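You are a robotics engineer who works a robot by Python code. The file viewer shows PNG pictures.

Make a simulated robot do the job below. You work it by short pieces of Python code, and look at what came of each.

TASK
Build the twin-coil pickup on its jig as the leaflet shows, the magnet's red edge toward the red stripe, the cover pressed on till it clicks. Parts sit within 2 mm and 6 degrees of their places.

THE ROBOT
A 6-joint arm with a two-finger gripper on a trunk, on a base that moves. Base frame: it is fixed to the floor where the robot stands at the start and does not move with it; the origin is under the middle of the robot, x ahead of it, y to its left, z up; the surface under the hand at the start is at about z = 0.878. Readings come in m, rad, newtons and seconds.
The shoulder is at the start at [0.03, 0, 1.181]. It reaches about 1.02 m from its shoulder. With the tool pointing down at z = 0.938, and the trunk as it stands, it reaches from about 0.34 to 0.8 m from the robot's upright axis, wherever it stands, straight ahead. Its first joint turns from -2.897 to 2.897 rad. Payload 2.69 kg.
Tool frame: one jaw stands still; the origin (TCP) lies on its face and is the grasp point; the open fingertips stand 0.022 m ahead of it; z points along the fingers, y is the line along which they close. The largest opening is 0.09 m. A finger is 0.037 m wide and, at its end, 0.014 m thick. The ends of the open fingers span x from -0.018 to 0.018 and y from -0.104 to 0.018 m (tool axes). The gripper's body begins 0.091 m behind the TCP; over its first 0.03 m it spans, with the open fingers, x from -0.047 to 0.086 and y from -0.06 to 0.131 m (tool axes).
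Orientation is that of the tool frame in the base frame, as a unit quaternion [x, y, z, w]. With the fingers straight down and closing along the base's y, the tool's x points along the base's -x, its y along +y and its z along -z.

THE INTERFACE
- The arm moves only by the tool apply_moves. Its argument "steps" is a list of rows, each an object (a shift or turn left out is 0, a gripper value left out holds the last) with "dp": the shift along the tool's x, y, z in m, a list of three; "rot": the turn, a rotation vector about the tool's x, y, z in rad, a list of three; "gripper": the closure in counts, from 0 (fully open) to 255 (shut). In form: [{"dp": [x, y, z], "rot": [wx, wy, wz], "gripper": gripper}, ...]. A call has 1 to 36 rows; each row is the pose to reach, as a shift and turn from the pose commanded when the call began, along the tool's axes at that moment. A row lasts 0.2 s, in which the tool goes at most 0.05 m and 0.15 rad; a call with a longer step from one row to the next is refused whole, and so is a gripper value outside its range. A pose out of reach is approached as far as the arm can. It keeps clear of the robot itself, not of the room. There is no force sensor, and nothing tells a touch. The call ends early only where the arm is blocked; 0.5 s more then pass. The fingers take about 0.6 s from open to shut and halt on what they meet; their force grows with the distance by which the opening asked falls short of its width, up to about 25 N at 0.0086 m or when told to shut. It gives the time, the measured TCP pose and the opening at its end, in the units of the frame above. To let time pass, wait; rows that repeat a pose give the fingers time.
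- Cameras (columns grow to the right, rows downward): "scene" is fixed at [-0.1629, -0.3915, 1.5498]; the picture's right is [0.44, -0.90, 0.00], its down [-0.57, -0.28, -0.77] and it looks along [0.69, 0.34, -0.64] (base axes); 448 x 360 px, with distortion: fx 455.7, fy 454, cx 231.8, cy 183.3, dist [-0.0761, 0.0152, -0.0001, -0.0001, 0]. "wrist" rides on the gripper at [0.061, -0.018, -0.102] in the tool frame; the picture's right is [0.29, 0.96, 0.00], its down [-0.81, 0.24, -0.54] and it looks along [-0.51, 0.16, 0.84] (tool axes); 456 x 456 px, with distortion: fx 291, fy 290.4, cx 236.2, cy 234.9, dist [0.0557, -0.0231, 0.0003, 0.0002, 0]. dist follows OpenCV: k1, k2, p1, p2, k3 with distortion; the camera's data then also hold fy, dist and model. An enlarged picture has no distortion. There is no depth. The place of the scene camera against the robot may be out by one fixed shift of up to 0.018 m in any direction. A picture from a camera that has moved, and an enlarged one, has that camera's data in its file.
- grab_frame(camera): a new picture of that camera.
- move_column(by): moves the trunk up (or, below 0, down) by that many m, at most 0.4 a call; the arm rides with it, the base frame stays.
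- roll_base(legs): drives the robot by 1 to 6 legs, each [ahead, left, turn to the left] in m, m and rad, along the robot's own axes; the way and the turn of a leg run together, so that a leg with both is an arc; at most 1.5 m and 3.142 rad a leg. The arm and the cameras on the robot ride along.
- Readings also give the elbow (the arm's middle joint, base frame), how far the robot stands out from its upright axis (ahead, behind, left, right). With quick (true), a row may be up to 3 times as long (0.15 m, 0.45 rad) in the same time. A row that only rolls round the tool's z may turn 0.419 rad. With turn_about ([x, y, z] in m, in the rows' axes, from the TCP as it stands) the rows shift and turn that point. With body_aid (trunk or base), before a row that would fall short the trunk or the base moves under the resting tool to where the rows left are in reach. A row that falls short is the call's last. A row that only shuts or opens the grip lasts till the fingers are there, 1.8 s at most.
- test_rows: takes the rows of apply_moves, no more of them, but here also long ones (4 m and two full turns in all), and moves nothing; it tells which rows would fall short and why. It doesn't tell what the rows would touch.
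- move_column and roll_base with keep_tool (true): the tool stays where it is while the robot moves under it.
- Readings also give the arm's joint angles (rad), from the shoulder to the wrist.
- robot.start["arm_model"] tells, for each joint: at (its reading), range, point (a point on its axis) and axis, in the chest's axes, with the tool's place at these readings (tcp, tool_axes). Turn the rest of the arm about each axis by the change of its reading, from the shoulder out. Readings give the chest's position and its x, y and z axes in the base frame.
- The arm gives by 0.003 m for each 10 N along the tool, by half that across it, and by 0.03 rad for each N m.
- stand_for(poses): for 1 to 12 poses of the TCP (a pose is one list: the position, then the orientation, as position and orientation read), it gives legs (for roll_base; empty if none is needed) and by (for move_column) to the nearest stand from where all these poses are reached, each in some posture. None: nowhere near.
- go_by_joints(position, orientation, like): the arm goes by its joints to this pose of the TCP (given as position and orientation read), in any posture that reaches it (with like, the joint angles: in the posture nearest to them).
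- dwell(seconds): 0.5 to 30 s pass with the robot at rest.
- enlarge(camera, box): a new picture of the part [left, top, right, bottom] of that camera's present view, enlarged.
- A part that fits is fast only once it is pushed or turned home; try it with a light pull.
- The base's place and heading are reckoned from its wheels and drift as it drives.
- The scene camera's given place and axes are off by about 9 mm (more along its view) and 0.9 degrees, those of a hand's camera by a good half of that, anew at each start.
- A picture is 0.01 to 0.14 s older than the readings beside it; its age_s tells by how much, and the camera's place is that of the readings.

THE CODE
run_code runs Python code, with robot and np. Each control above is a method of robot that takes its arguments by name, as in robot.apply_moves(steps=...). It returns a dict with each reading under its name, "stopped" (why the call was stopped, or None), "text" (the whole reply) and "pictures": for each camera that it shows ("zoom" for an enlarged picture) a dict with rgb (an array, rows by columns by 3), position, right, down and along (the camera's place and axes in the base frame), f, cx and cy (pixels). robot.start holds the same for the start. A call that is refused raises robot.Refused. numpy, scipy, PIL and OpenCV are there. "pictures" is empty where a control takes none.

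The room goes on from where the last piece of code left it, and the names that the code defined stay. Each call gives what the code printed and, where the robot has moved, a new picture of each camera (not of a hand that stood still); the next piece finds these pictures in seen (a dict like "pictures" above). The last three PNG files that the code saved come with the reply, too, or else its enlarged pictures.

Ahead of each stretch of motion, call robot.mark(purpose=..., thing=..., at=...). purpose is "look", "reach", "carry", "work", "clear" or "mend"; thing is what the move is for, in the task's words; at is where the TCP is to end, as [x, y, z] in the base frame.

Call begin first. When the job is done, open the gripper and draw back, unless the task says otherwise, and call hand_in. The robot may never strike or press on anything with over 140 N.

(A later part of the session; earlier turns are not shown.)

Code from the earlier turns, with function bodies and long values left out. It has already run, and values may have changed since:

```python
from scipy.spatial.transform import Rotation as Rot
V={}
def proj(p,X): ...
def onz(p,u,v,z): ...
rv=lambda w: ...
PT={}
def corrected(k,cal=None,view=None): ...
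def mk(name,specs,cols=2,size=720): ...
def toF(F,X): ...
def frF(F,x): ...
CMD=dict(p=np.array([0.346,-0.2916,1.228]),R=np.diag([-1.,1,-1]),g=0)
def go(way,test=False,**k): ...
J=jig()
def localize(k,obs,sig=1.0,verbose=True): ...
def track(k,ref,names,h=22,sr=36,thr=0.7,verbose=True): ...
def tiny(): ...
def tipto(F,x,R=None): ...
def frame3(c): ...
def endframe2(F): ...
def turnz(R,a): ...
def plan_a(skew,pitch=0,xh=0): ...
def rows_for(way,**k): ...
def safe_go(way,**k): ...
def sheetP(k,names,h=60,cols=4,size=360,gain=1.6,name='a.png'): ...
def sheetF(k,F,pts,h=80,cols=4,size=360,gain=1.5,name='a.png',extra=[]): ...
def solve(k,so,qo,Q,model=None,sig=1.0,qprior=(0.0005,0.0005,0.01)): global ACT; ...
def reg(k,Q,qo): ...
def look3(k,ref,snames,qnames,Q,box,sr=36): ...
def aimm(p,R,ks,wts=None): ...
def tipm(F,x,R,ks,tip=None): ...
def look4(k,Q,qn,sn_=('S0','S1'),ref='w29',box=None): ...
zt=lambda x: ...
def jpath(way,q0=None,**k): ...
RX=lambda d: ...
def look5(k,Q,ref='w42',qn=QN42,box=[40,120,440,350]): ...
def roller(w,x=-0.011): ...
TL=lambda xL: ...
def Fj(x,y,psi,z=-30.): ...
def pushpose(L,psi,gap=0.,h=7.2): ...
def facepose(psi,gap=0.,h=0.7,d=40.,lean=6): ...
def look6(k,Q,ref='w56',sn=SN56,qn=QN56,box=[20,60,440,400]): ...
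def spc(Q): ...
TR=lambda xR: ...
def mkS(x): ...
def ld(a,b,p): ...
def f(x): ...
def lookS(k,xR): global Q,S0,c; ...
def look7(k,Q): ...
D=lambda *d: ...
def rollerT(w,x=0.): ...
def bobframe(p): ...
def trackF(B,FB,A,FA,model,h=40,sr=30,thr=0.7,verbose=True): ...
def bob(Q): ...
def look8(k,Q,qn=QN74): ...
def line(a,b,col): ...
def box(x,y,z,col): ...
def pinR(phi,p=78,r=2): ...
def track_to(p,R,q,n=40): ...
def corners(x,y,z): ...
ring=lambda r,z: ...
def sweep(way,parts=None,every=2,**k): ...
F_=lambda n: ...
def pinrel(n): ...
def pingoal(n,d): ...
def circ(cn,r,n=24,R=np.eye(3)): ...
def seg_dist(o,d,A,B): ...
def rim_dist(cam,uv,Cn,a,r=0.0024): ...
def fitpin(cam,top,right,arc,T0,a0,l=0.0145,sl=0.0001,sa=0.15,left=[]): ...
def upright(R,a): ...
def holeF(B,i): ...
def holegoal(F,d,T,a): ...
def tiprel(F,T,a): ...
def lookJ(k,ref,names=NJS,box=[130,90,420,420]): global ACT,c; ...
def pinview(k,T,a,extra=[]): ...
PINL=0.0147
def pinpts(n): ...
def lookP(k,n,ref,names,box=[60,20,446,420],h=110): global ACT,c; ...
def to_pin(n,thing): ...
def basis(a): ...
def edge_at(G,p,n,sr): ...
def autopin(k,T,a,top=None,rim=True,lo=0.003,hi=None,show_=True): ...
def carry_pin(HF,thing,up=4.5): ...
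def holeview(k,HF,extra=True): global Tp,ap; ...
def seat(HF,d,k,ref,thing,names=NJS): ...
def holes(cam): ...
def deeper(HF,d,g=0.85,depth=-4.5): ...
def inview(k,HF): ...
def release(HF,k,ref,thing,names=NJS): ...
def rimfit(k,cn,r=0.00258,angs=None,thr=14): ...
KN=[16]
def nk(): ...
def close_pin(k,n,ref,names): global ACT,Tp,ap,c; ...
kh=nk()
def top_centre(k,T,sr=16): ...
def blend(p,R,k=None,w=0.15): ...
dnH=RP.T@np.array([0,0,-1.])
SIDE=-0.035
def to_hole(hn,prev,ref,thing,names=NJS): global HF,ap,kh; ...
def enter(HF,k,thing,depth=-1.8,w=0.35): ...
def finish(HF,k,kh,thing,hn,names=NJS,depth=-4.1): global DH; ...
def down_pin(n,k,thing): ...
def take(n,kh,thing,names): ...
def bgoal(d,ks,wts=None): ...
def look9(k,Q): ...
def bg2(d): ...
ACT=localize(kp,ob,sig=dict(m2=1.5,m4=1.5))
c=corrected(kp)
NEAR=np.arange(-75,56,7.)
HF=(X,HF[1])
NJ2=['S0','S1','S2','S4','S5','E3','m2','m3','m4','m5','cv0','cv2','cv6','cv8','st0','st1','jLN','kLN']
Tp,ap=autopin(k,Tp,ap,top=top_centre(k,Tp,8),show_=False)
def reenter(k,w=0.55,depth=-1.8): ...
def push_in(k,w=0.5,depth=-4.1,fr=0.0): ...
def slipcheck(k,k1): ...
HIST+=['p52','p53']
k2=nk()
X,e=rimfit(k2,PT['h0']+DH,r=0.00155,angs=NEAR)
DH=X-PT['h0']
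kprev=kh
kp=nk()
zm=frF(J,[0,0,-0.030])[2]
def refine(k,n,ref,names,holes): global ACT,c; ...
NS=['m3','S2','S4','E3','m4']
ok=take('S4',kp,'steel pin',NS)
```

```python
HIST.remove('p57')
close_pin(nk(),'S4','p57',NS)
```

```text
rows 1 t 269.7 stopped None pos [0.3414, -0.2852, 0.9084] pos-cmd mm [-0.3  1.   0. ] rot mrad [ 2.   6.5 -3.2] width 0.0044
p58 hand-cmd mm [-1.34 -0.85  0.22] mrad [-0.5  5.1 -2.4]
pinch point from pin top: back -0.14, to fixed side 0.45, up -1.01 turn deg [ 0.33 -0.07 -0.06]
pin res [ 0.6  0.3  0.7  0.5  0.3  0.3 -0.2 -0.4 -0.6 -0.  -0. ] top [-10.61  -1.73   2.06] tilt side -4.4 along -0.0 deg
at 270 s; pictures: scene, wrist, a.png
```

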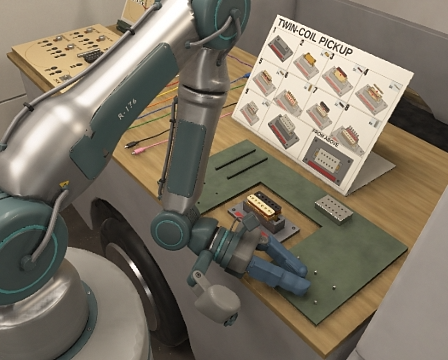

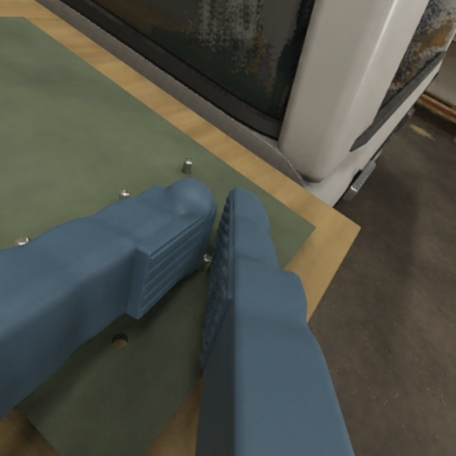

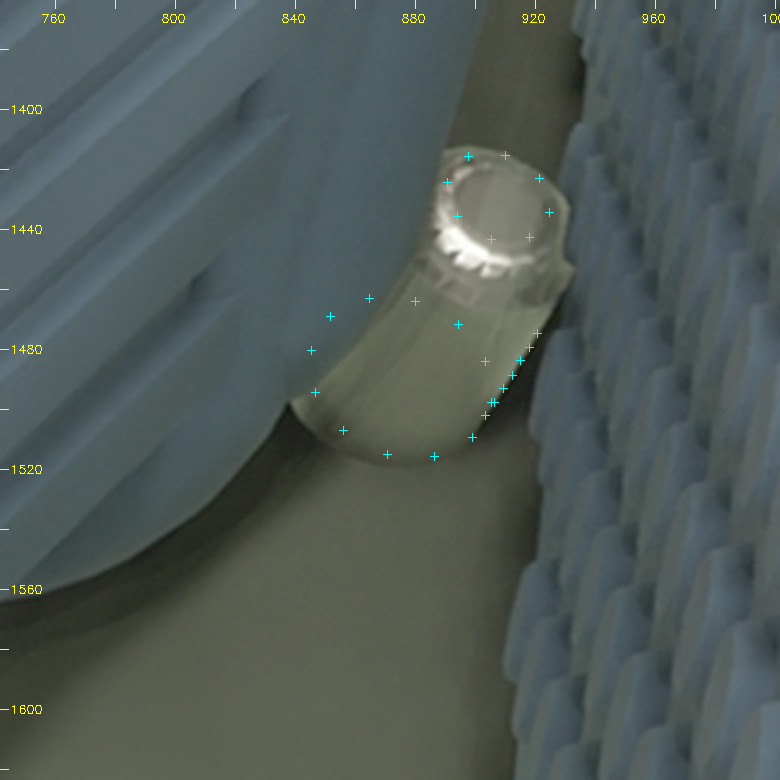

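```python
Tp,ap=autopin('p58',Tp,ap,(908.7,1432),rim=False,lo=0.004,hi=0.008,show_=False)
def to_hole2(hn,ref,names,carry=None):
    global HF,ap,kh,DH
    ap=dnH+[0,0.5*((ap-dnH)[1]+SIDE),0]; ap/=np.linalg.norm(ap)
    HF=(PT[hn]+DH,HF[1]); (carry or carry_pin)(HF,'steel pin',up=3.8)
    kh=nk(); lookJ(kh,ref,names)
    X0,e0=rimfit(kh,PT['h0']+DH,r=0.00155,angs=NEAR); X,e=rimfit(kh,HF[0],angs=NEAR)
    print('peg hole',((X0-PT['h0'])@J[1]*1e3).round(2),round(e0,3),'hole',((X-PT[hn])@J[1]*1e3).round(2),round(e,3))
    if e<0.04 and np.linalg.norm(X-HF[0])<0.0007: HF=(X,HF[1])
    return holeview(kh,HF)
NJ2=[n for n in NJ2 if n!='S4']
d=to_hole2('h2',kprev,NJ2)
```

```text
pin res [ 0.1  0.   0.   0.   0.1  0.1  0.1 -0.1 -0.1 -0.  -0. ] top [-10.68  -1.62   1.84] tilt side -6.2 along -0.0 deg
rows 15 t 273.3 stopped None pos [0.4959, -0.1498, 0.9627] pos-cmd mm [ 1.2  3.  -0.8] rot mrad [-0.6 -3.9  0.7] width 0.0044
p59 hand-cmd mm [-0.38  1.11 -0.73] mrad [ 0.1 -4.8 -2.9]
peg hole [-0.13  0.15  0.  ] 0.019 hole [-0.13  0.22  0.  ] 0.043
pin res [ 1.6  0.5  0.4  0.4  0.4  0.4  0.6  0.6  0.4  4.1  5.6 -0.3 -0.4 -0.4 -0.4 -0.2 -0.1  0.1] top [-10.68  -1.49   1.82] tilt side -4.2 along 0.9 deg
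pin tip from hole: back 0.98 side -0.76 up 2.44; tilt back -0.9 side -0.2 deg
at 273 s; pictures: scene, wrist, a.png
```

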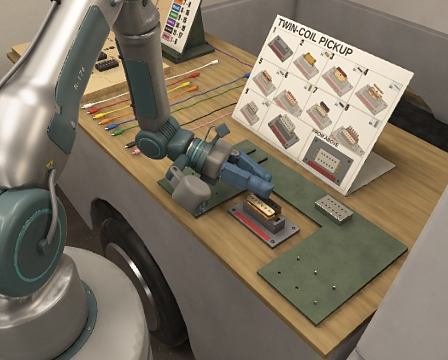

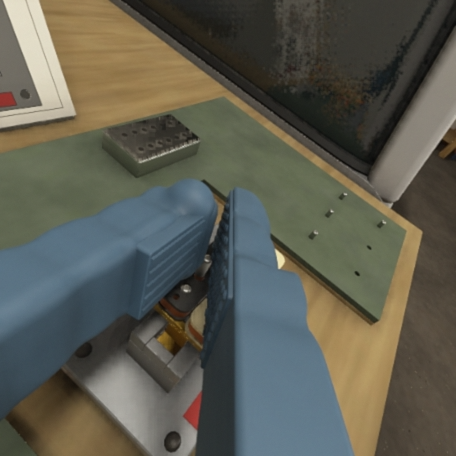

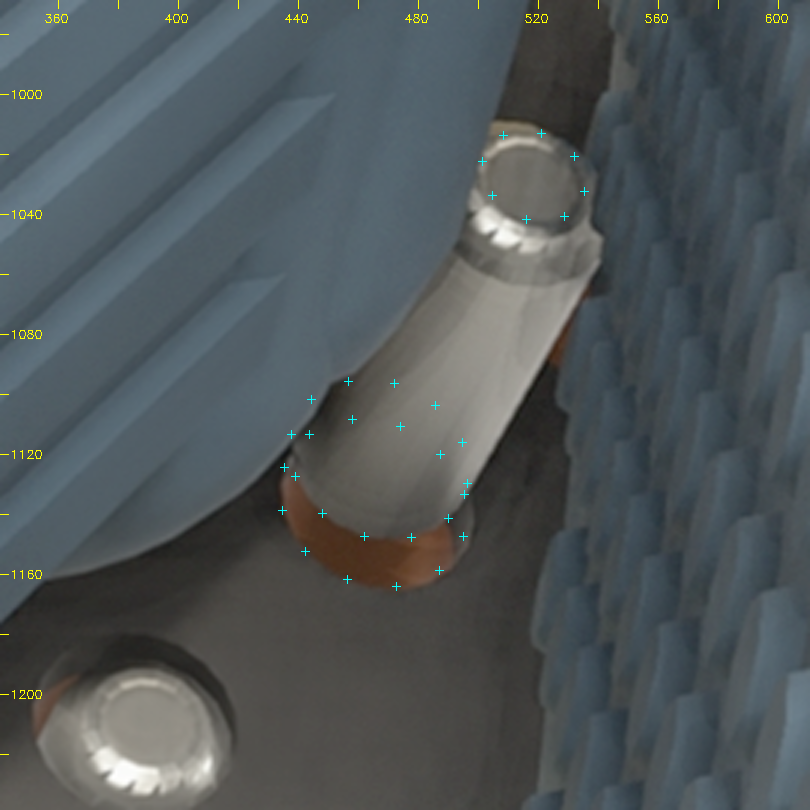

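```python
HJ=['p21','p22','p37','p38','p44','p45','p52','p53','p54']; HP=['p41','p48','p49','p56','p58','p55']
HIST=HJ
enter(HF,kh,'steel pin',w=0.42); k=nk(); lookJ(k,kh,NJ2); d=tiprel(HF,Tp,ap); inview(k,HF)
```

```text
rows 4 t 274.3 stopped None pos [0.4948, -0.1504, 0.9599] pos-cmd mm [0.2 3.3 1.4] rot mrad [-3.6 -0.1 -1.1] width 0.0044
p60 hand-cmd mm [-0.95  1.57  1.1 ] mrad [-3.1 -1.9 -2.4]
pin tip from hole: back 0.93 side 0.14 up -0.68; tilt back -0.1 side 0.1 deg
at 274 s; pictures: scene, wrist, a.png
```

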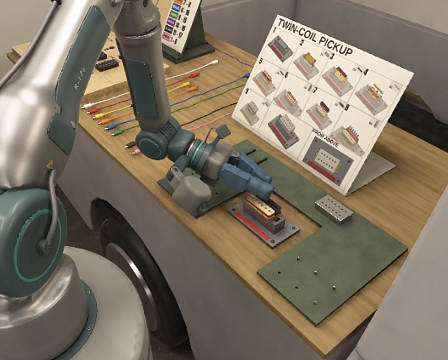

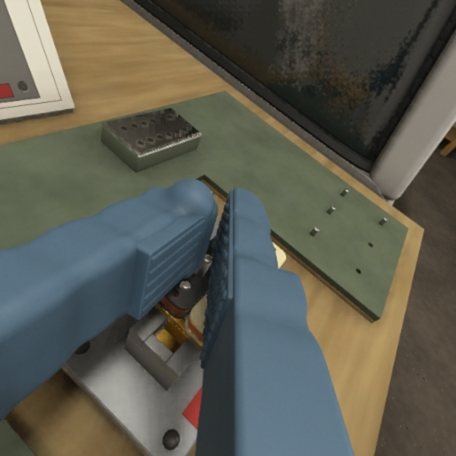

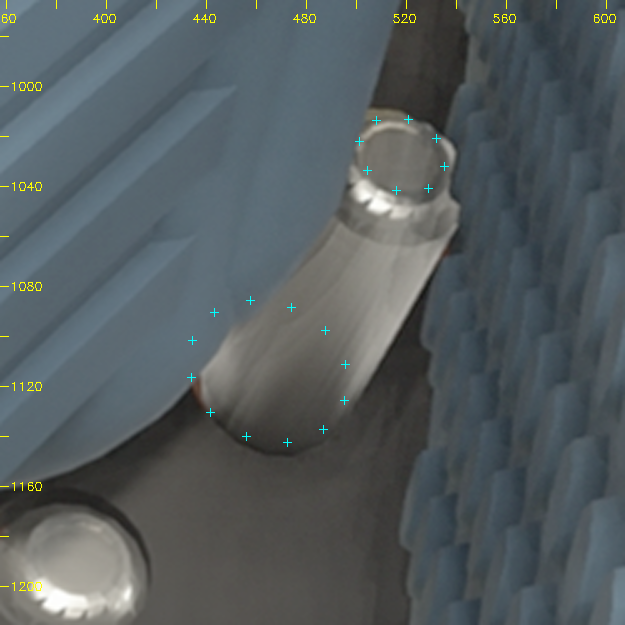

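```python
def finish2(k,hn,names,w=0.5):
    global DH,k2
    HJ.append(k); push_in(k,w); k1=nk(); lookJ(k1,kh,names); d=tiprel(HF,Tp,ap); s=slipcheck(k,k1); HJ.append(k1)
    if d[2]>-2.8 or np.hypot(*s)>8: inview(k1,HF); return False
    k2=nk(); release(HF,k2,kh,'steel pin',names)
    X,e=rimfit(k2,PT['h0']+DH,r=0.00155,angs=NEAR); print('peg hole',((X-PT['h0'])@J[1]*1e3).round(2),round(e,3))
    if e<0.04: DH=X-PT['h0']
    mk('a.png',[(k2,*proj(c,HF[0]+J[1][:,0]*0.005),190,proj(c,circ(PT[hn]+DH,0.00258,12)),2.2)],cols=1,size=760); return True
print(finish2(k,'h2',NJ2))
```

```text
rows 3 t 275.2 stopped None pos [0.4947, -0.1501, 0.9565] pos-cmd mm [-0.2  3.9  0.9] rot mrad [-6.2  2.5 -3.6] width 0.0044
p61 hand-cmd mm [-0.19  1.58  1.04] mrad [-5.  -0.3 -2.4]
pin tip from hole: back 0.45 side -0.78 up -3.65; tilt back -0.1 side 0.1 deg
slip px (0, 0) 1.0
rows 1 t 276.0 stopped None pos [0.4945, -0.1504, 0.9563] pos-cmd mm [-0.4  3.6  0.7] rot mrad [-4.1  4.   0.5] width 0.011
p62 hand-cmd mm [-0.33  1.22  0.46] mrad [-4.9  0.9 -2.6]
peg hole [ 0.06 -0.12  0.  ] 0.01
True
at 276 s; pictures: scene, wrist, a.png
```

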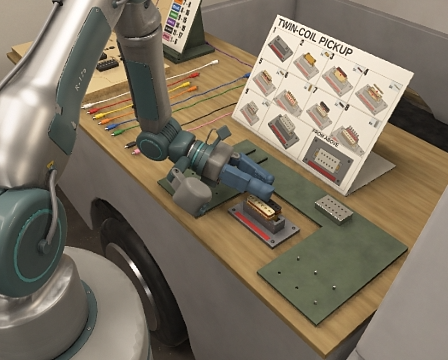

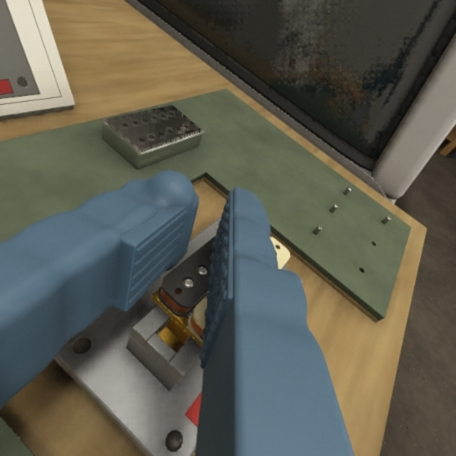

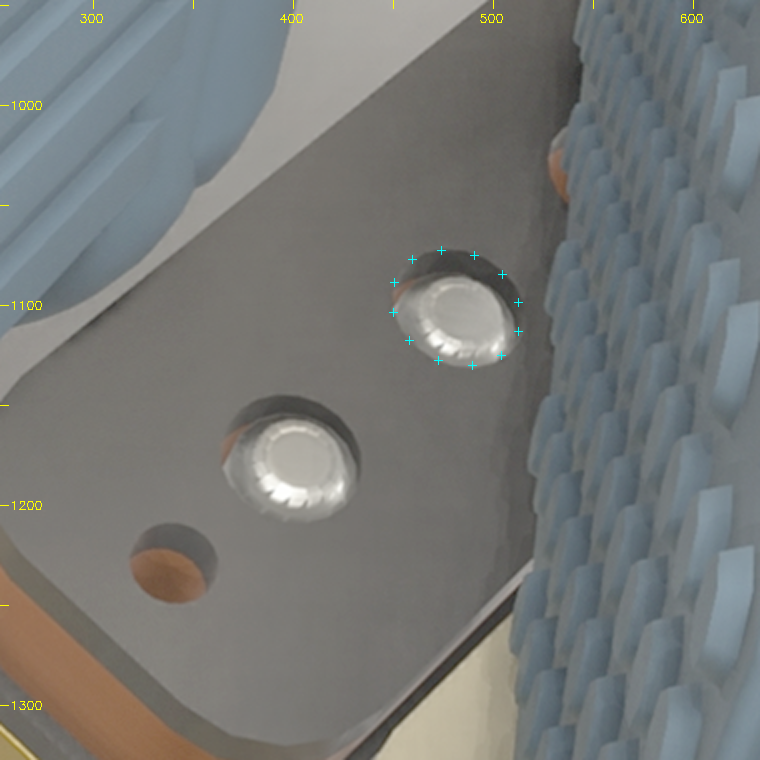

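```python
c47=corrected('p47'); PT['tc']=onz(c47,1046*2,567*2,frF(J,[0,0,-0.038])[2]); print(toF(J,PT['tc'])*1e3)
kprev=kh; HIST=HP
to_pin('S5','steel pin'); kp=nk()
NS=['m3','tc','S2','E3']
d=lookP(kp,'S5','p55',NS)
def refine(k,n,ref,names,holes):
    global ACT,c
    ob=track(k,ref,names,verbose=False); ob[n]=top_centre(k,toF(ACT,PT[n]),14)-[1.0,1.0]
    for h_ in holes:
        u=proj(c,PT[h_]); H_,W_=V[k]['rgb'].shape[:2]
        if not(60<u[0]<W_-60 and 60<u[1]<H_-60): continue
        X,e=rimfit(k,PT[h_],r=0.00265); print(h_,((X-PT[h_])*1e3).round(2),round(e,3))
        if e<0.07 and np.linalg.norm(X-PT[h_])<0.001: ob[h_]=proj(c,X)
    ACT=localize(k,ob); c=corrected(k)
    mk('a.png',[(k,*proj(c,PT[n]-[0,0,0.004]),110,proj(c,pinpts(n)),1.6)],cols=1,size=660); return pinrel(n)
d=refine(kp,'S5','p55',NS,['E4'])
```

```text
[-283.0357  128.5249  -38.    ]
rows 15 t 279.3 stopped None pos [0.3196, -0.3252, 0.9141] pos-cmd mm [-1.1  2.3 -1.1] rot mrad [ 1.2  1.9 -5.6] width 0.011
loc [-0.38 -1.21  1.57 -0.35  0.41  0.24] res {'tc': 0.2}
p63 hand-cmd mm [-1.47  0.02 -0.59] mrad [ 1.1 -0.2 -3.7]
pinch point from pin top: back 0.94, to fixed side 3.00, up 4.99 turn deg [-0.05 -0.15 -0.15]
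E4 [-0.82  0.24  0.  ] 0.014
loc [ 0.16 -1.14  2.22  0.64 -0.12 -3.94] res {'tc': 1.0, 'S5': 0.8, 'E4': 0.3}
p63 hand-cmd mm [-0.93  0.09  0.06] mrad [ 2.1 -0.7 -7.8]
pinch point from pin top: back 0.91, to fixed side 2.45, up 5.63 turn deg [-0.09 -0.2  -0.39]
at 279 s; pictures: scene, wrist, a.png
```

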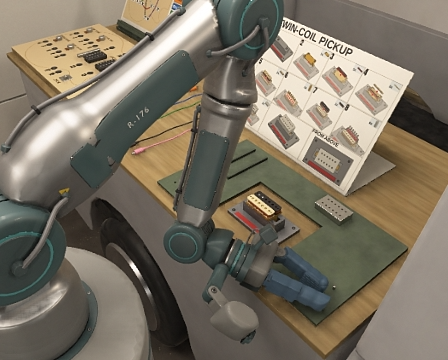

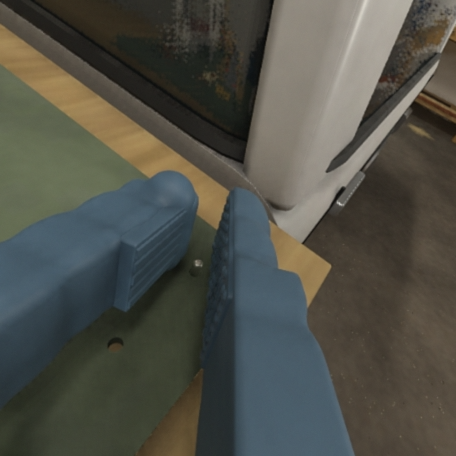

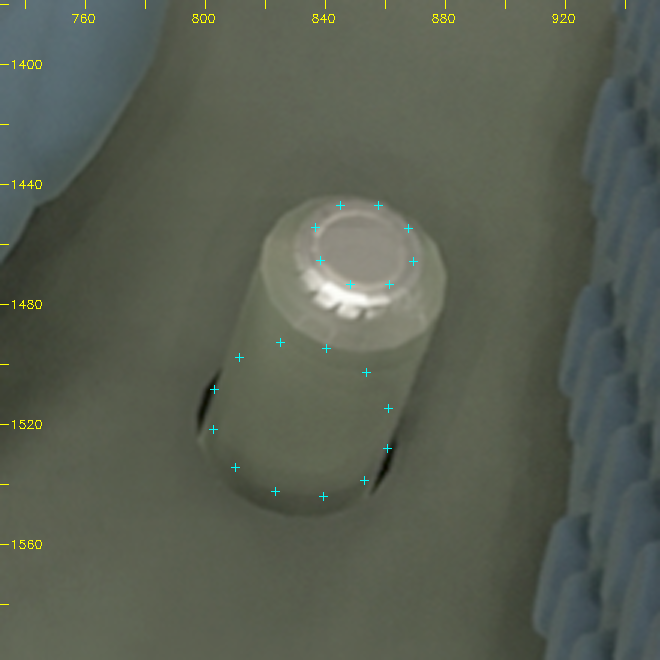

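```python
UP=-0.45
def take(n,kh,thing,names):
    down_pin(n,kh,thing); k=nk(); d=lookP(k,n,kh,names)
    if Rot.from_matrix(ACT[1]@CMD['R'].T).magnitude()>0.014: print('wrist is bent: something touches'); return False
    HIST.append(k)
    if abs(d[0])<1.2 and -0.8<d[1]<1.2 and d[2]<0.05: close_pin(nk(),n,k,names); return True
    return False
NS=['tc','S5','E4','m3']
ok=take('S5',kp,'steel pin',NS); print(ok,KN)
```

```text
rows 4 t 280.4 stopped None pos [0.3216, -0.3262, 0.9093] pos-cmd mm [-1.4  0.8  0.5] rot mrad [ 1.9 -0.5 -5. ] width 0.011
loc [ 0.83 -1.67  0.91  0.26 -0.44 -0.55] res {'tc': 0.2, 'S5': 0.3}
p64 hand-cmd mm [-0.96 -0.98 -0.03] mrad [ 4.1 -2.4 -6.8]
pinch point from pin top: back -0.04, to fixed side 0.30, up -0.84 turn deg [-0.2  -0.27 -0.27]
rows 1 t 281.2 stopped None pos [0.3217, -0.3262, 0.9093] pos-cmd mm [-1.3  0.8  0.5] rot mrad [2.8 3.5 2.7] width 0.0044
p65 hand-cmd mm [-1.02 -1.17 -0.15] mrad [ 3.8 -2.8  0.8]
pinch point from pin top: back -0.21, to fixed side 0.40, up -0.96 turn deg [-0.22 -0.25  0.16]
pin res [-0.2 -0.1 -0.2 -0.3 -0.  -0.   0.2  0.2 -0.   0.  -0. ] top [-10.7   -1.77   1.94] tilt side -2.6 along -0.0 deg
True [65]
at 281 s; pictures: scene, wrist, a.png
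```

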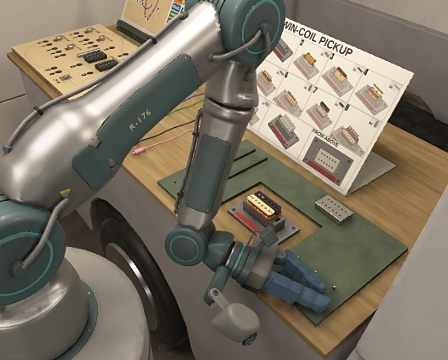

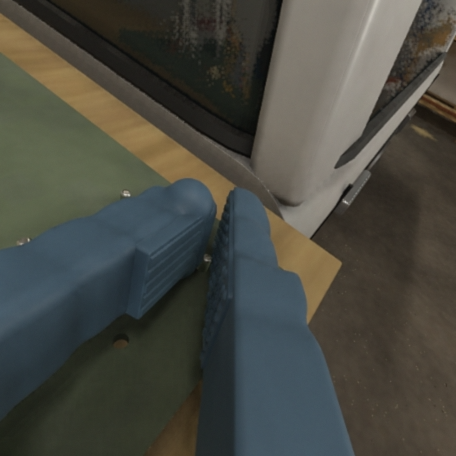

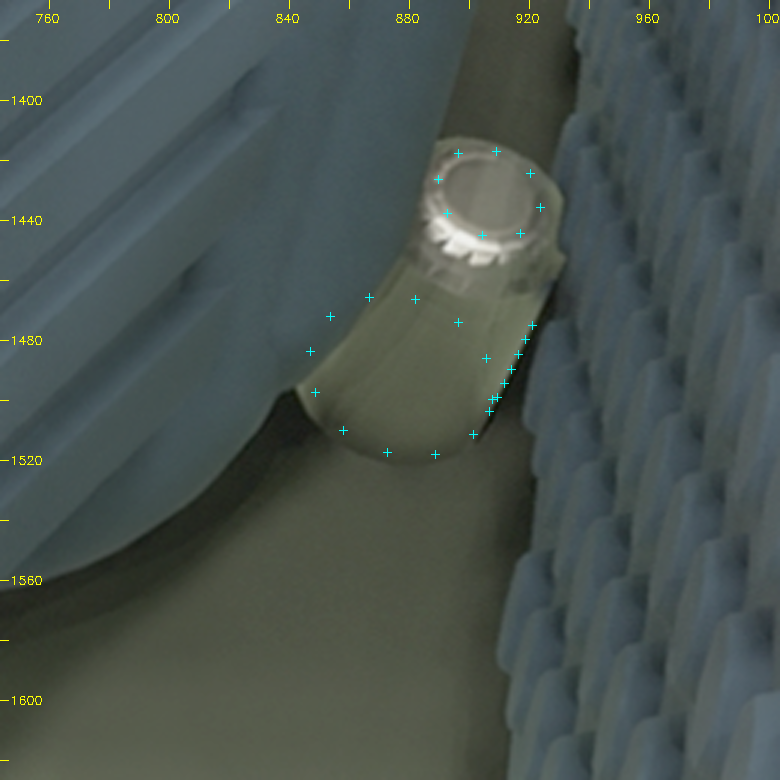

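```python
HIST=HJ; NJ2=[n for n in NJ2 if n!='S5']+['E4','tc']
d=to_hole2('h3',kprev,NJ2)
```

```text
rows 16 t 285.0 stopped None pos [0.4916, -0.1609, 0.9643] pos-cmd mm [1.2 1.3 0.7] rot mrad [-0.1  1.3  1.6] width 0.0044
p66 hand-cmd mm [-0.37 -0.2   0.25] mrad [-4.6 -2.9 -1.4]
peg hole [ 0.23 -0.32  0.  ] 0.009 hole [ 0.18 -0.15  0.  ] 0.029
pin res [ 2.6  0.6  0.8  0.7  0.5  0.2  0.1 -0.2 -0.2  5.1 -4.   0.2  0.3  0.1 -0.1 -0.2 -0.1  0.1] top [-10.7   -1.58   1.93] tilt side -3.5 along 0.9 deg
pin tip from hole: back -1.15 side -0.31 up 3.47; tilt back -1.1 side -1.1 deg
at 285 s; pictures: scene, wrist, a.png
```

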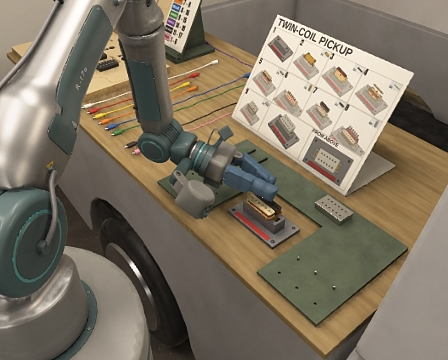

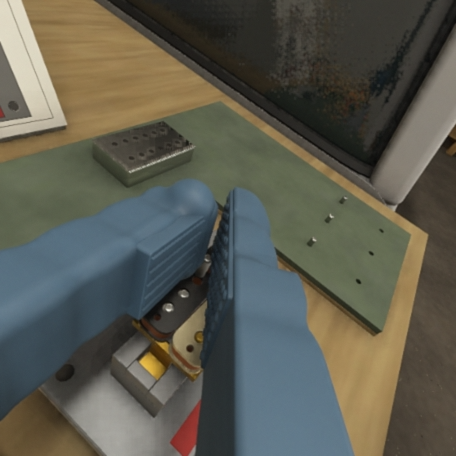

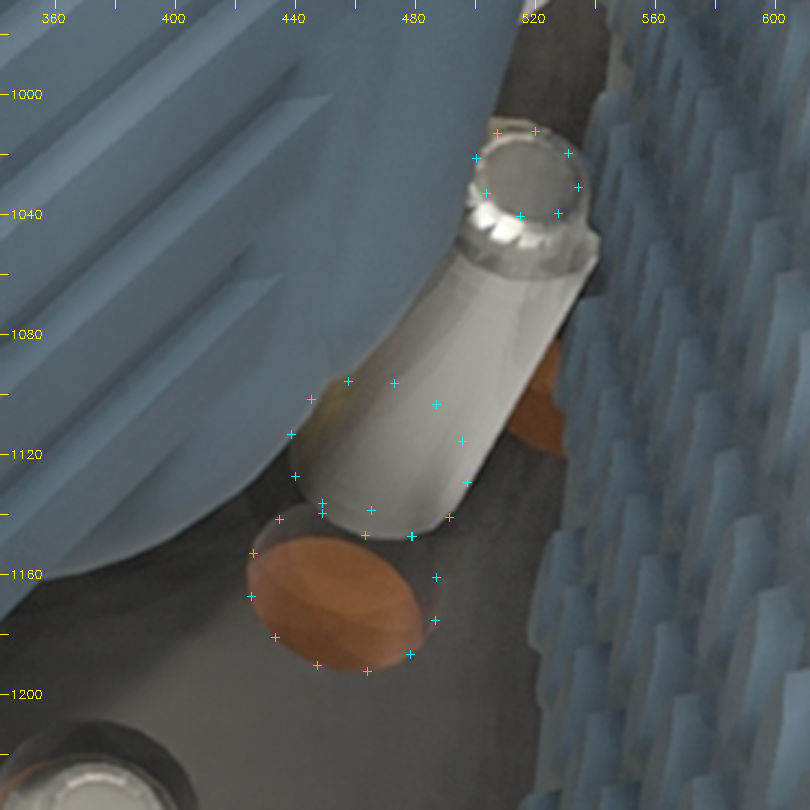

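```python
enter(HF,kh,'steel pin',w=0.45); k=nk(); lookJ(k,kh,NJ2); d=tiprel(HF,Tp,ap); inview(k,HF)
```

```text
rows 5 t 286.0 stopped None pos [0.4917, -0.1589, 0.9596] pos-cmd mm [1.  3.  1.5] rot mrad [-1.3 -0.8  3.2] width 0.0044
p67 hand-cmd mm [-0.56  0.78  0.93] mrad [-0.3 -3.  -1. ]
pin tip from hole: back 0.63 side -0.21 up -1.31; tilt back 0.1 side -0.1 deg
at 286 s; pictures: scene, wrist, a.png
```

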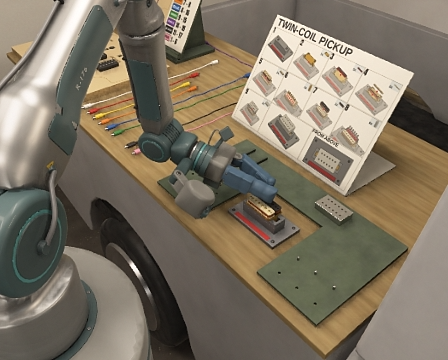

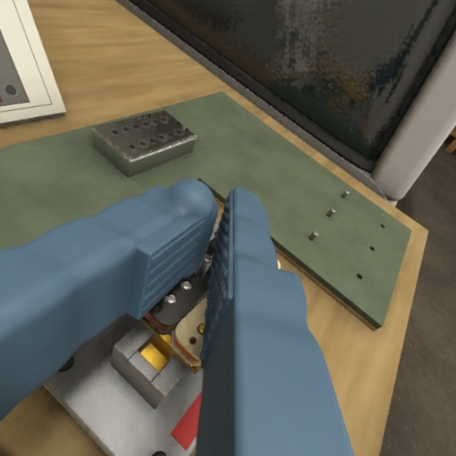

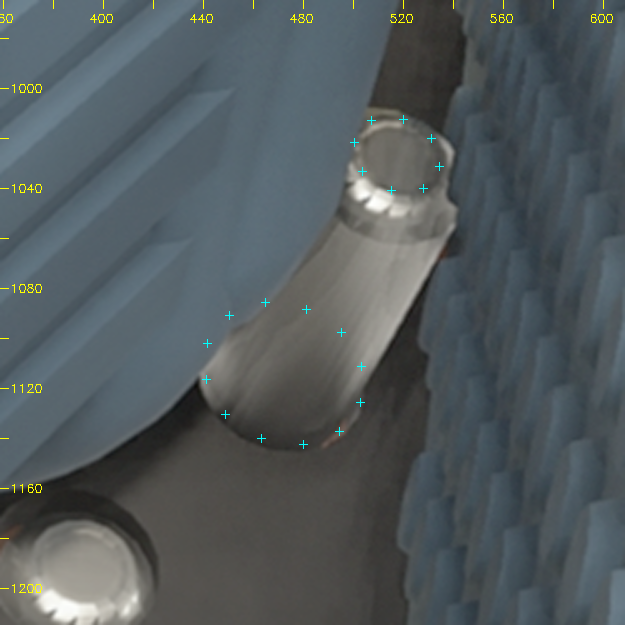

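```python
print(finish2(k,'h3',NJ2,w=0.4))
```

```text
rows 3 t 287.1 stopped None pos [0.4914, -0.1592, 0.9555] pos-cmd mm [ 0.6  3.2 -0.1] rot mrad [ 0.6 -0.8  3.4] width 0.0044
p68 hand-cmd mm [-0.68  1.19  0.82] mrad [ 1.1 -3.1 -0.8]
pin tip from hole: back 0.61 side -0.18 up -3.92; tilt back 0.1 side -0.1 deg
slip px (0, 0) 0.99
rows 1 t 287.9 stopped None pos [0.4915, -0.1593, 0.9556] pos-cmd mm [ 0.7  3.1 -0. ] rot mrad [ 0.8 -0.4  1.5] width 0.0109
p69 hand-cmd mm [-0.46  0.97  0.8 ] mrad [ 1.2 -2.1 -1. ]
peg hole [ 0.53 -0.19  0.  ] 0.014
True
at 288 s; pictures: scene, wrist, a.png
```

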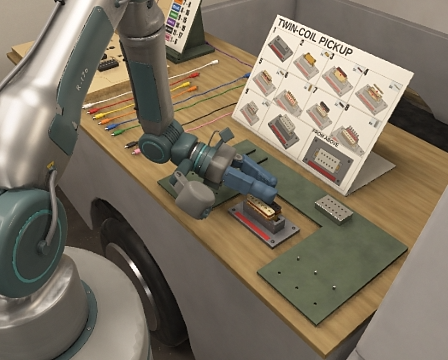

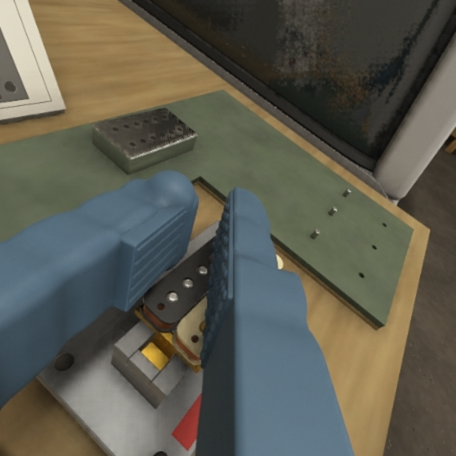

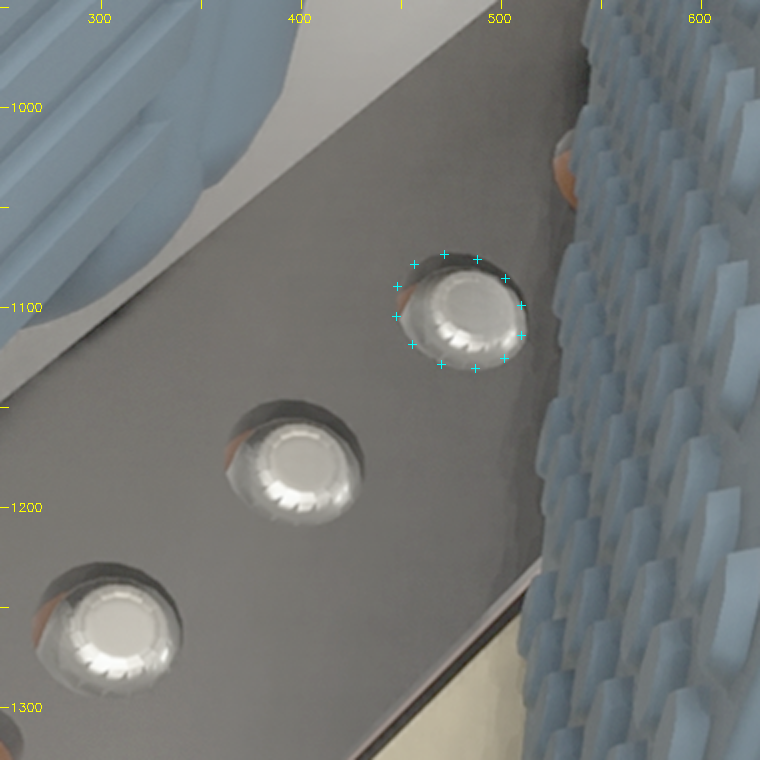

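```python
def jawpts(w):
    a=np.array([0,-0.0455,-0.0887]); b=rollerT(w); P=[]
    for t in np.linspace(0,1,10):
        cn=a+t*(b-a); r=0.017-0.009*t**2
        for x in (-0.018,0,0.018):
            for an in np.linspace(0,2*np.pi,12,endpoint=False): P.append(cn+[x*(1-0.25*t),r*np.cos(an),r*np.sin(an)*0.5])
    return np.array(P)
def boxpts(lo,hi,n=6): return np.array(np.meshgrid(*[np.linspace(l,h,n) for l,h in zip(lo,hi)])).reshape(3,-1).T/1e3
HANDP={'jaw':jawpts(0.011),'fixed':boxpts([-17,0,-90],[17,18,8],8),'body':boxpts([-25,-60,-145],[25,25,-91]),'box':boxpts([-46,-20,-135],[-25,20,-91]),'wrist':boxpts([-50,-50,-285],[50,50,-150])}
OBS=[([-48,-15,-30],[48,15,-3]),([-36,-19.5,-30],[36,19.5,16.5]),([-69,-39,-38],[69,39,-27])]
def clear(way,extra=None,**k):
    rows,_=rows_for(way,**k); out={}
    for i,r_ in enumerate(rows):
        H=(CMD['p']+CMD['R']@r_['dp'],CMD['R']@rv(r_['rot']))
        for n,P in dict(HANDP,**(extra or {})).items():
            X=(H[0]+P@H[1].T-J[0])@J[1]*1e3
            dm=min(np.linalg.norm(np.maximum(0,np.maximum(np.array(lo)-X,X-np.array(hi))),axis=1).min() for lo,hi in OBS)
            out.setdefault(n,[]).append(int(round(dm)))
    for n,v in out.items(): print(n,v)
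PHI=46; RP=pinR(PHI,74,4); HIST=HP
pc,Rc=blend(*pingoal('S0',[0,2.4,6]))
up=CMD['p']+[0,0,0.008]; over=pc+[0,0,0.028]; mid=up+0.7*(over-up); mid[2]=up[2]-0.002
way=[(up,None,None,0.008),(mid,Rc,None,0.035),(over,Rc,None,0.022),(pc,Rc,None,0.009)]
clear(way+[(*blend(*pingoal('S0',[0.2,0.05,UP])),None,0.003)]); jpath(way); go(way,test=True); tiny()
```

```text
jaw [10, 12, 11, 14, 19, 16, 15, 14, 12, 11, 11, 10, 9]
fixed [7, 9, 9, 21, 45, 58, 53, 45, 39, 36, 34, 32, 31]
body [59, 59, 44, 28, 30, 29, 27, 25, 23, 22, 20, 18, 17]
box [55, 57, 40, 41, 52, 55, 50, 45, 42, 41, 40, 39, 38]
wrist [101, 101, 87, 73, 73, 75, 70, 65, 61, 59, 58, 57, 57]
11 min [-0.15  0.89  2.07 -2.09  1.28 -0.24] max [ 0.16  1.04  2.42 -1.48  1.42  0.23] end [ 0.16  1.04  2.37 -2.09  1.42  0.23] largest step [0.09 0.03 0.13 0.2  0.05 0.15]
11 every row is in reach
at 288 s; pictures: scene, wrist, z.png
```

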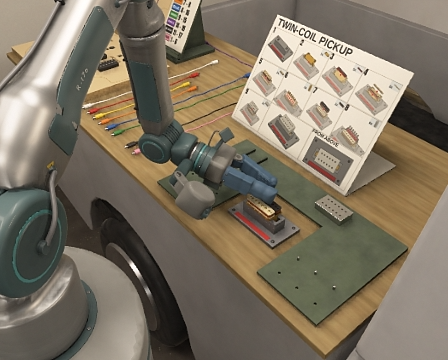

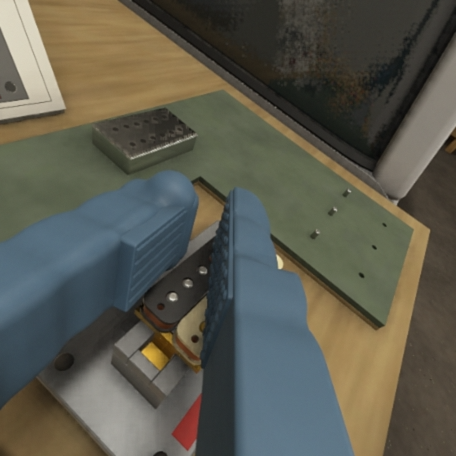

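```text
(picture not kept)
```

```python
kprev=kh
robot.mark(purpose='reach',thing='steel pin',at=[float(x) for x in pc]); go(way); kp=nk()
NS=['m2','m3','m4','tc','S1','S2']
d=lookP(kp,'S0','p48',NS)
d=refine(kp,'S0','p48',NS,['E5','E4'])
```

```text
rows 11 t 290.6 stopped None pos [0.4023, -0.2654, 0.9149] pos-cmd mm [-0.8  1.1 -0.4] rot mrad [-0.1 -0.1 -4.5] width 0.0109
loc [-0.52 -1.81  1.16 -0.45 -0.18  0.1 ] res {'m3': 0.2, 'S2': 0.3}
p70 hand-cmd mm [-1.06 -1.08  0.25] mrad [-0.5 -2.1 -5. ]
pinch point from pin top: back -0.15, to fixed side 2.79, up 5.89 turn deg [-0.11  0.02 -0.18]
E5 [-0.33 -0.07  0.  ] 0.025
E4 [-0.46 -0.1   0.  ] 0.017
loc [-0.03 -1.58  1.02 -2.52  2.05 -1.39] res {'m3': 0.6, 'S2': 3.1, 'S0': 1.0, 'E5': 0.9, 'E4': 1.8}
p70 hand-cmd mm [-0.57 -0.85  0.11] mrad [-2.5  0.1 -6.4]
pinch point from pin top: back -0.14, to fixed side 2.28, up 5.74 turn deg [ 0.05  0.09 -0.26]
at 291 s; pictures: scene, wrist, a.png
```

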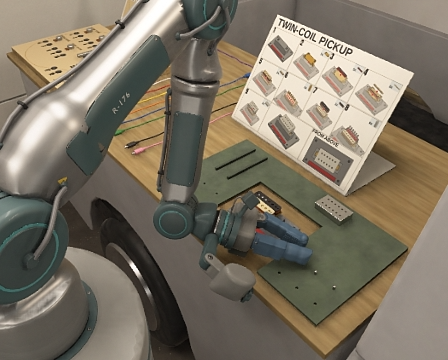

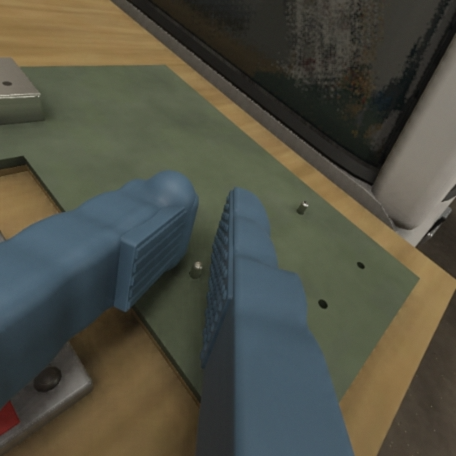

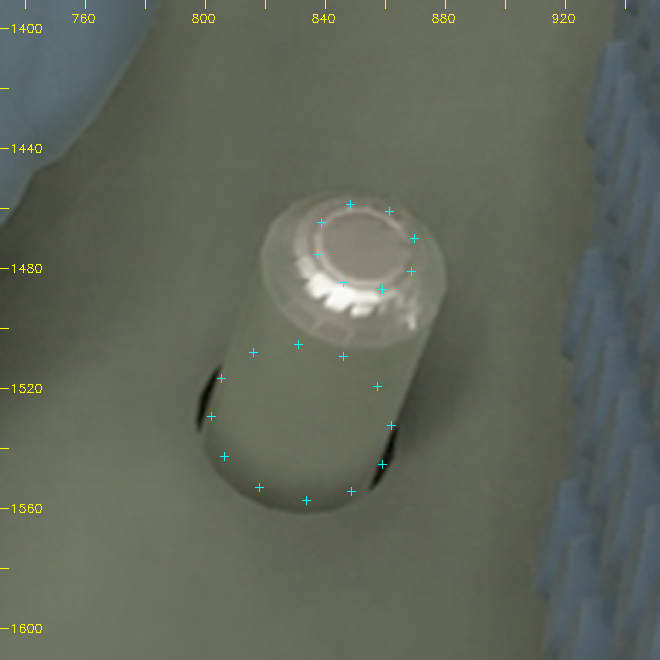

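```python
NS=['m3','m4','m5','S2','S0','E4','E5']
ok=take('S0',kp,'steel pin',NS); print(ok,KN)
```

```text
rows 4 t 291.8 stopped None pos [0.4045, -0.2638, 0.9091] pos-cmd mm [-0.7  1.6  0.2] rot mrad [-0.7  0.1 -7.4] width 0.0109
loc [-0.32 -2.09  0.74 -1.82 -0.66  2.83] res {'m3': 1.9, 'm4': 0.5, 'S2': 1.9, 'S0': 4.4, 'E4': 2.6, 'E5': 0.6}
p71 hand-cmd mm [-0.77 -0.62 -0.08] mrad [-1.9 -2.6 -4.4]
pinch point from pin top: back 0.37, to fixed side 0.02, up -0.85 turn deg [-0.11  0.1  -0.11]
rows 1 t 292.8 stopped None pos [0.4045, -0.264, 0.9097] pos-cmd mm [-0.7  1.4  0.8] rot mrad [-0.4  1.1  1. ] width 0.0042
p72 hand-cmd mm [-0.55 -0.05  0.25] mrad [ 1.8  2.5 -4.2]
pinch point from pin top: back 0.88, to fixed side -0.37, up -0.52 turn deg [ 0.08 -0.21 -0.1 ]
pin res [-0.8 -0.5 -1.2 -1.  -0.6 -0.1  0.1  0.6  0.8  0.  -0. ] top [-10.7   -1.12   3.56] tilt side -8.0 along -0.0 deg
True [72]
at 293 s; pictures: scene, wrist, a.png
```

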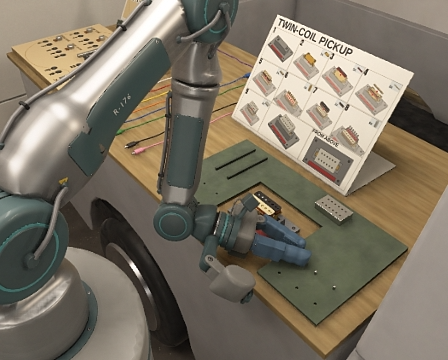

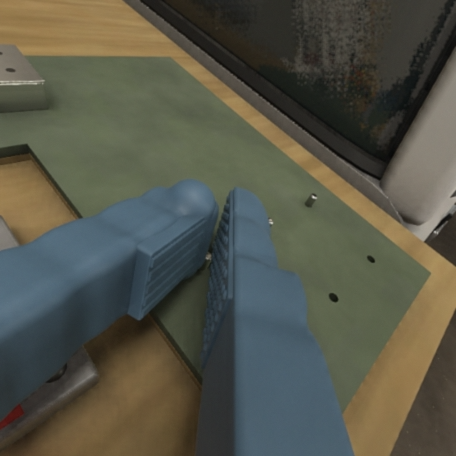

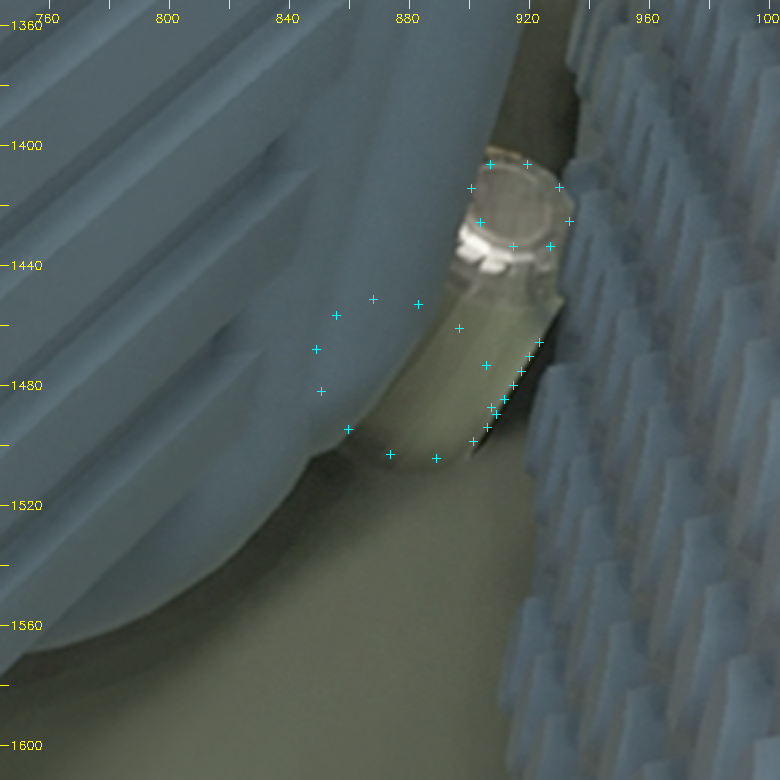

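```python
T=toF(ACT,onz(c,913,1420.7,PT['S0'][2])); Tp,ap=autopin('p72',T,ap,(913,1420.7),rim=False,lo=0.004,hi=0.008,show_=False)
PHI=35; RP=pinR(PHI,74,4); HIST=HJ
def carry2(HF,thing,up=3.8,test=False):
    pc,Rc=blend(*holegoal(HF,[0,0,up],Tp,ap)); P0=CMD['p'].copy(); D=(pc-P0)*[1,1,0]
    a_=P0+[0,0,0.009]; b_=P0+0.04*D; b_[2]=pc[2]-0.016; m_=P0+0.4*D; m_[2]=pc[2]+0.009; n_=P0+0.85*D; n_[2]=pc[2]+0.007
    way=[(a_,None,None,0.004),(b_,None,None,0.02),(m_,None,None,0.03),(n_,Rc,None,0.03),(pc,Rc,None,0.012)]
    if test: clear(way,extra={'pin':np.array([Tp+ap*PINL])}); jpath(way); return
    robot.mark(purpose='carry',thing=thing,at=[float(x) for x in pc]); return safe_go(way)
carry2((PT['h4']+DH,HF[1]),'',test=True)
```

```text
pin res [-0.1 -0.1 -0.2 -0.2  0.   0.   0.   0.   0.   0.  -0. ] top [-10.74  -1.41   3.4 ] tilt side -5.9 along -0.0 deg
jaw [9, 9, 9, 11, 17, 27, 23, 19, 17, 14, 12]
fixed [32, 33, 35, 45, 58, 44, 27, 17, 16, 13, 10]
body [18, 20, 22, 24, 29, 37, 38, 44, 50, 54, 54]
box [39, 39, 40, 44, 55, 51, 40, 36, 45, 50, 51]
wrist [57, 58, 59, 65, 74, 75, 80, 88, 93, 96, 96]
pin [55, 55, 55, 55, 58, 50, 27, 10, 8, 5, 2]
11 min [-0.13  0.87  2.07 -2.09  1.29 -0.28] max [ 0.15  1.06  2.41 -1.49  1.42  0.23] end [-0.13  0.93  2.07 -1.49  1.3  -0.28] largest step [0.08 0.06 0.14 0.22 0.04 0.17]
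at 293 s; pictures: none, as the robot has not moved
```

```python
NJ2=[n for n in NJ2 if n!='S0']+['E5']
d=to_hole2('h4',kprev,NJ2,carry=carry2)
```

```text
rows 11 t 295.5 stopped None pos [0.4857, -0.1667, 0.9631] pos-cmd mm [-1.5  2.7 -0.8] rot mrad [ 2.1  2.2 -0.3] width 0.0036
p73 hand-cmd mm [-2.23  0.07 -0.02] mrad [ 1.9  0.5 -1.1]
peg hole [ 0.55 -0.3   0.  ] 0.016 hole [ 0.47 -0.09  0.  ] 0.034
pin res [-0.   0.   0.2  0.2 -0.1 -0.3 -0.3 -0.4 -0.4 -4.7 -3.7  0.9  4.4  0.1 -0.2 -0.2  0.   0.3] top [-10.74  -1.41   3.4 ] tilt side -4.7 along 2.2 deg
pin tip from hole: back -0.76 side 1.29 up 3.13; tilt back -1.9 side -0.5 deg
at 295 s; pictures: scene, wrist, a.png
```

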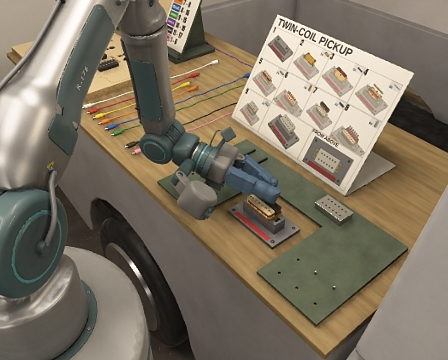

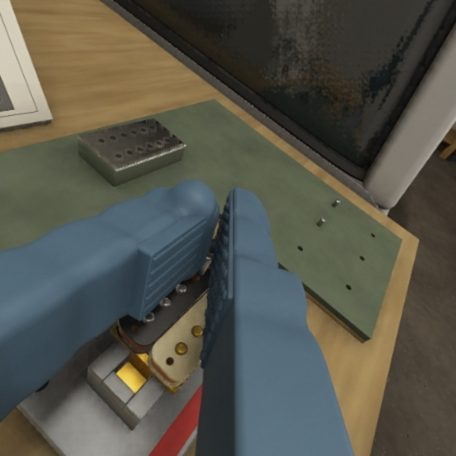

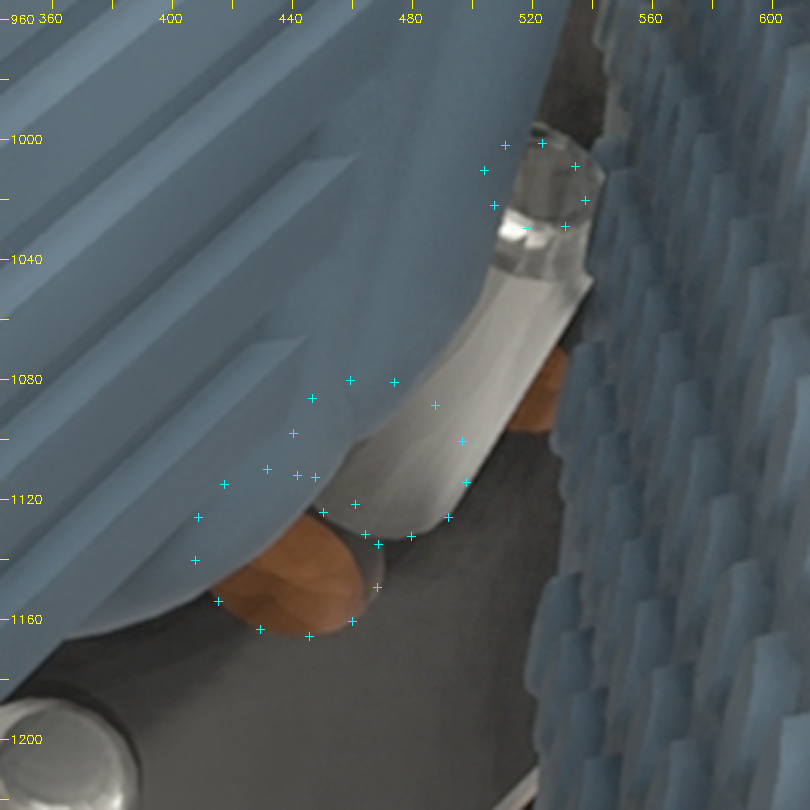

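```python
Tp,ap=autopin(kh,Tp,ap,top=(522,1012.5),show_=False); d=tiprel(HF,Tp,ap)
enter(HF,kh,'steel pin',w=0.45); k=nk(); lookJ(k,kh,NJ2); d=tiprel(HF,Tp,ap); inview(k,HF)
```

```text
pin res [ 0.3  0.3  0.4  0.2  0.1 -0.  -0.1 -0.3 -0.7 -5.1 -4.4  3.8  3.6 -0.1 -0.3 -0.3  0.   0.1] top [-10.67  -1.34   3.66] tilt side -5.0 along 0.7 deg
pin tip from hole: back -0.65 side 1.24 up 3.13; tilt back -0.5 side -1.0 deg
rows 5 t 296.6 stopped None pos [0.4869, -0.1675, 0.9605] pos-cmd mm [-1.1  1.5  1.8] rot mrad [ 0.1 -4.7  1.7] width 0.0036
p74 hand-cmd mm [-2.06  0.34  0.77] mrad [-2.3 -5.9  0.4]
pin tip from hole: back -0.02 side 0.49 up -1.38; tilt back -0.2 side -0.3 deg
at 297 s; pictures: scene, wrist, a.png
```

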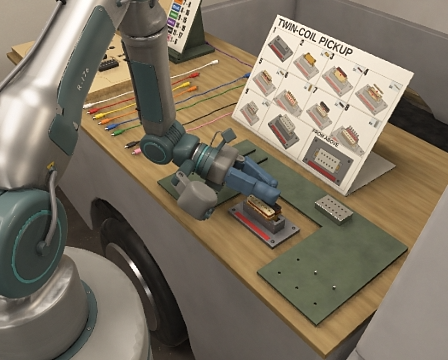

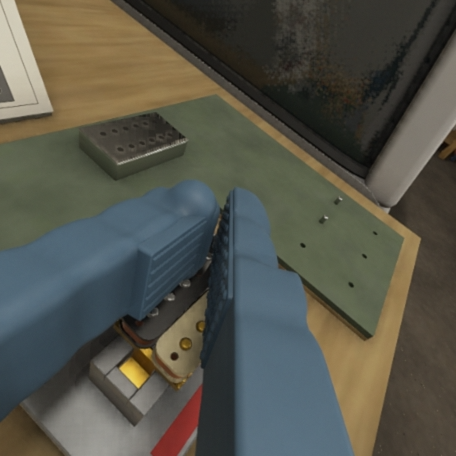

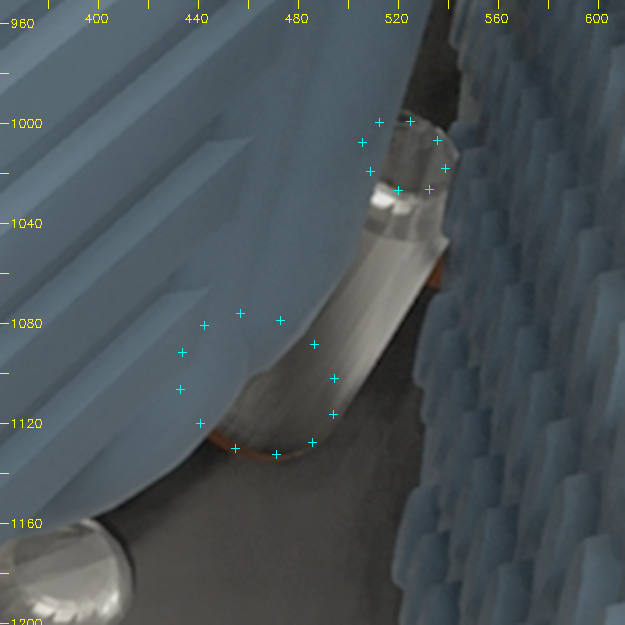

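```python
print(finish2(k,'h4',NJ2,w=0.5))
```

```text
rows 3 t 297.4 stopped None pos [0.4873, -0.166, 0.955] pos-cmd mm [-0.6  3.1 -1. ] rot mrad [-0.3  4.3  4.1] width 0.0036
p75 hand-cmd mm [-0.87  0.6   0.84] mrad [-0.2  3.4  1.4]
pin tip from hole: back 0.08 side -0.40 up -3.93; tilt back 0.2 side 0.4 deg
slip px (0, -2) 0.97
rows 1 t 298.0 stopped None pos [0.487, -0.1656, 0.9557] pos-cmd mm [-0.9  3.5 -0.3] rot mrad [0.3 5.7 1.2] width 0.0108
p76 hand-cmd mm [-1.15  1.26 -0.07] mrad [-0.2  4.5  1.4]
peg hole [ 0.58 -0.25  0.  ] 0.012
True
at 298 s; pictures: scene, wrist, a.png
```

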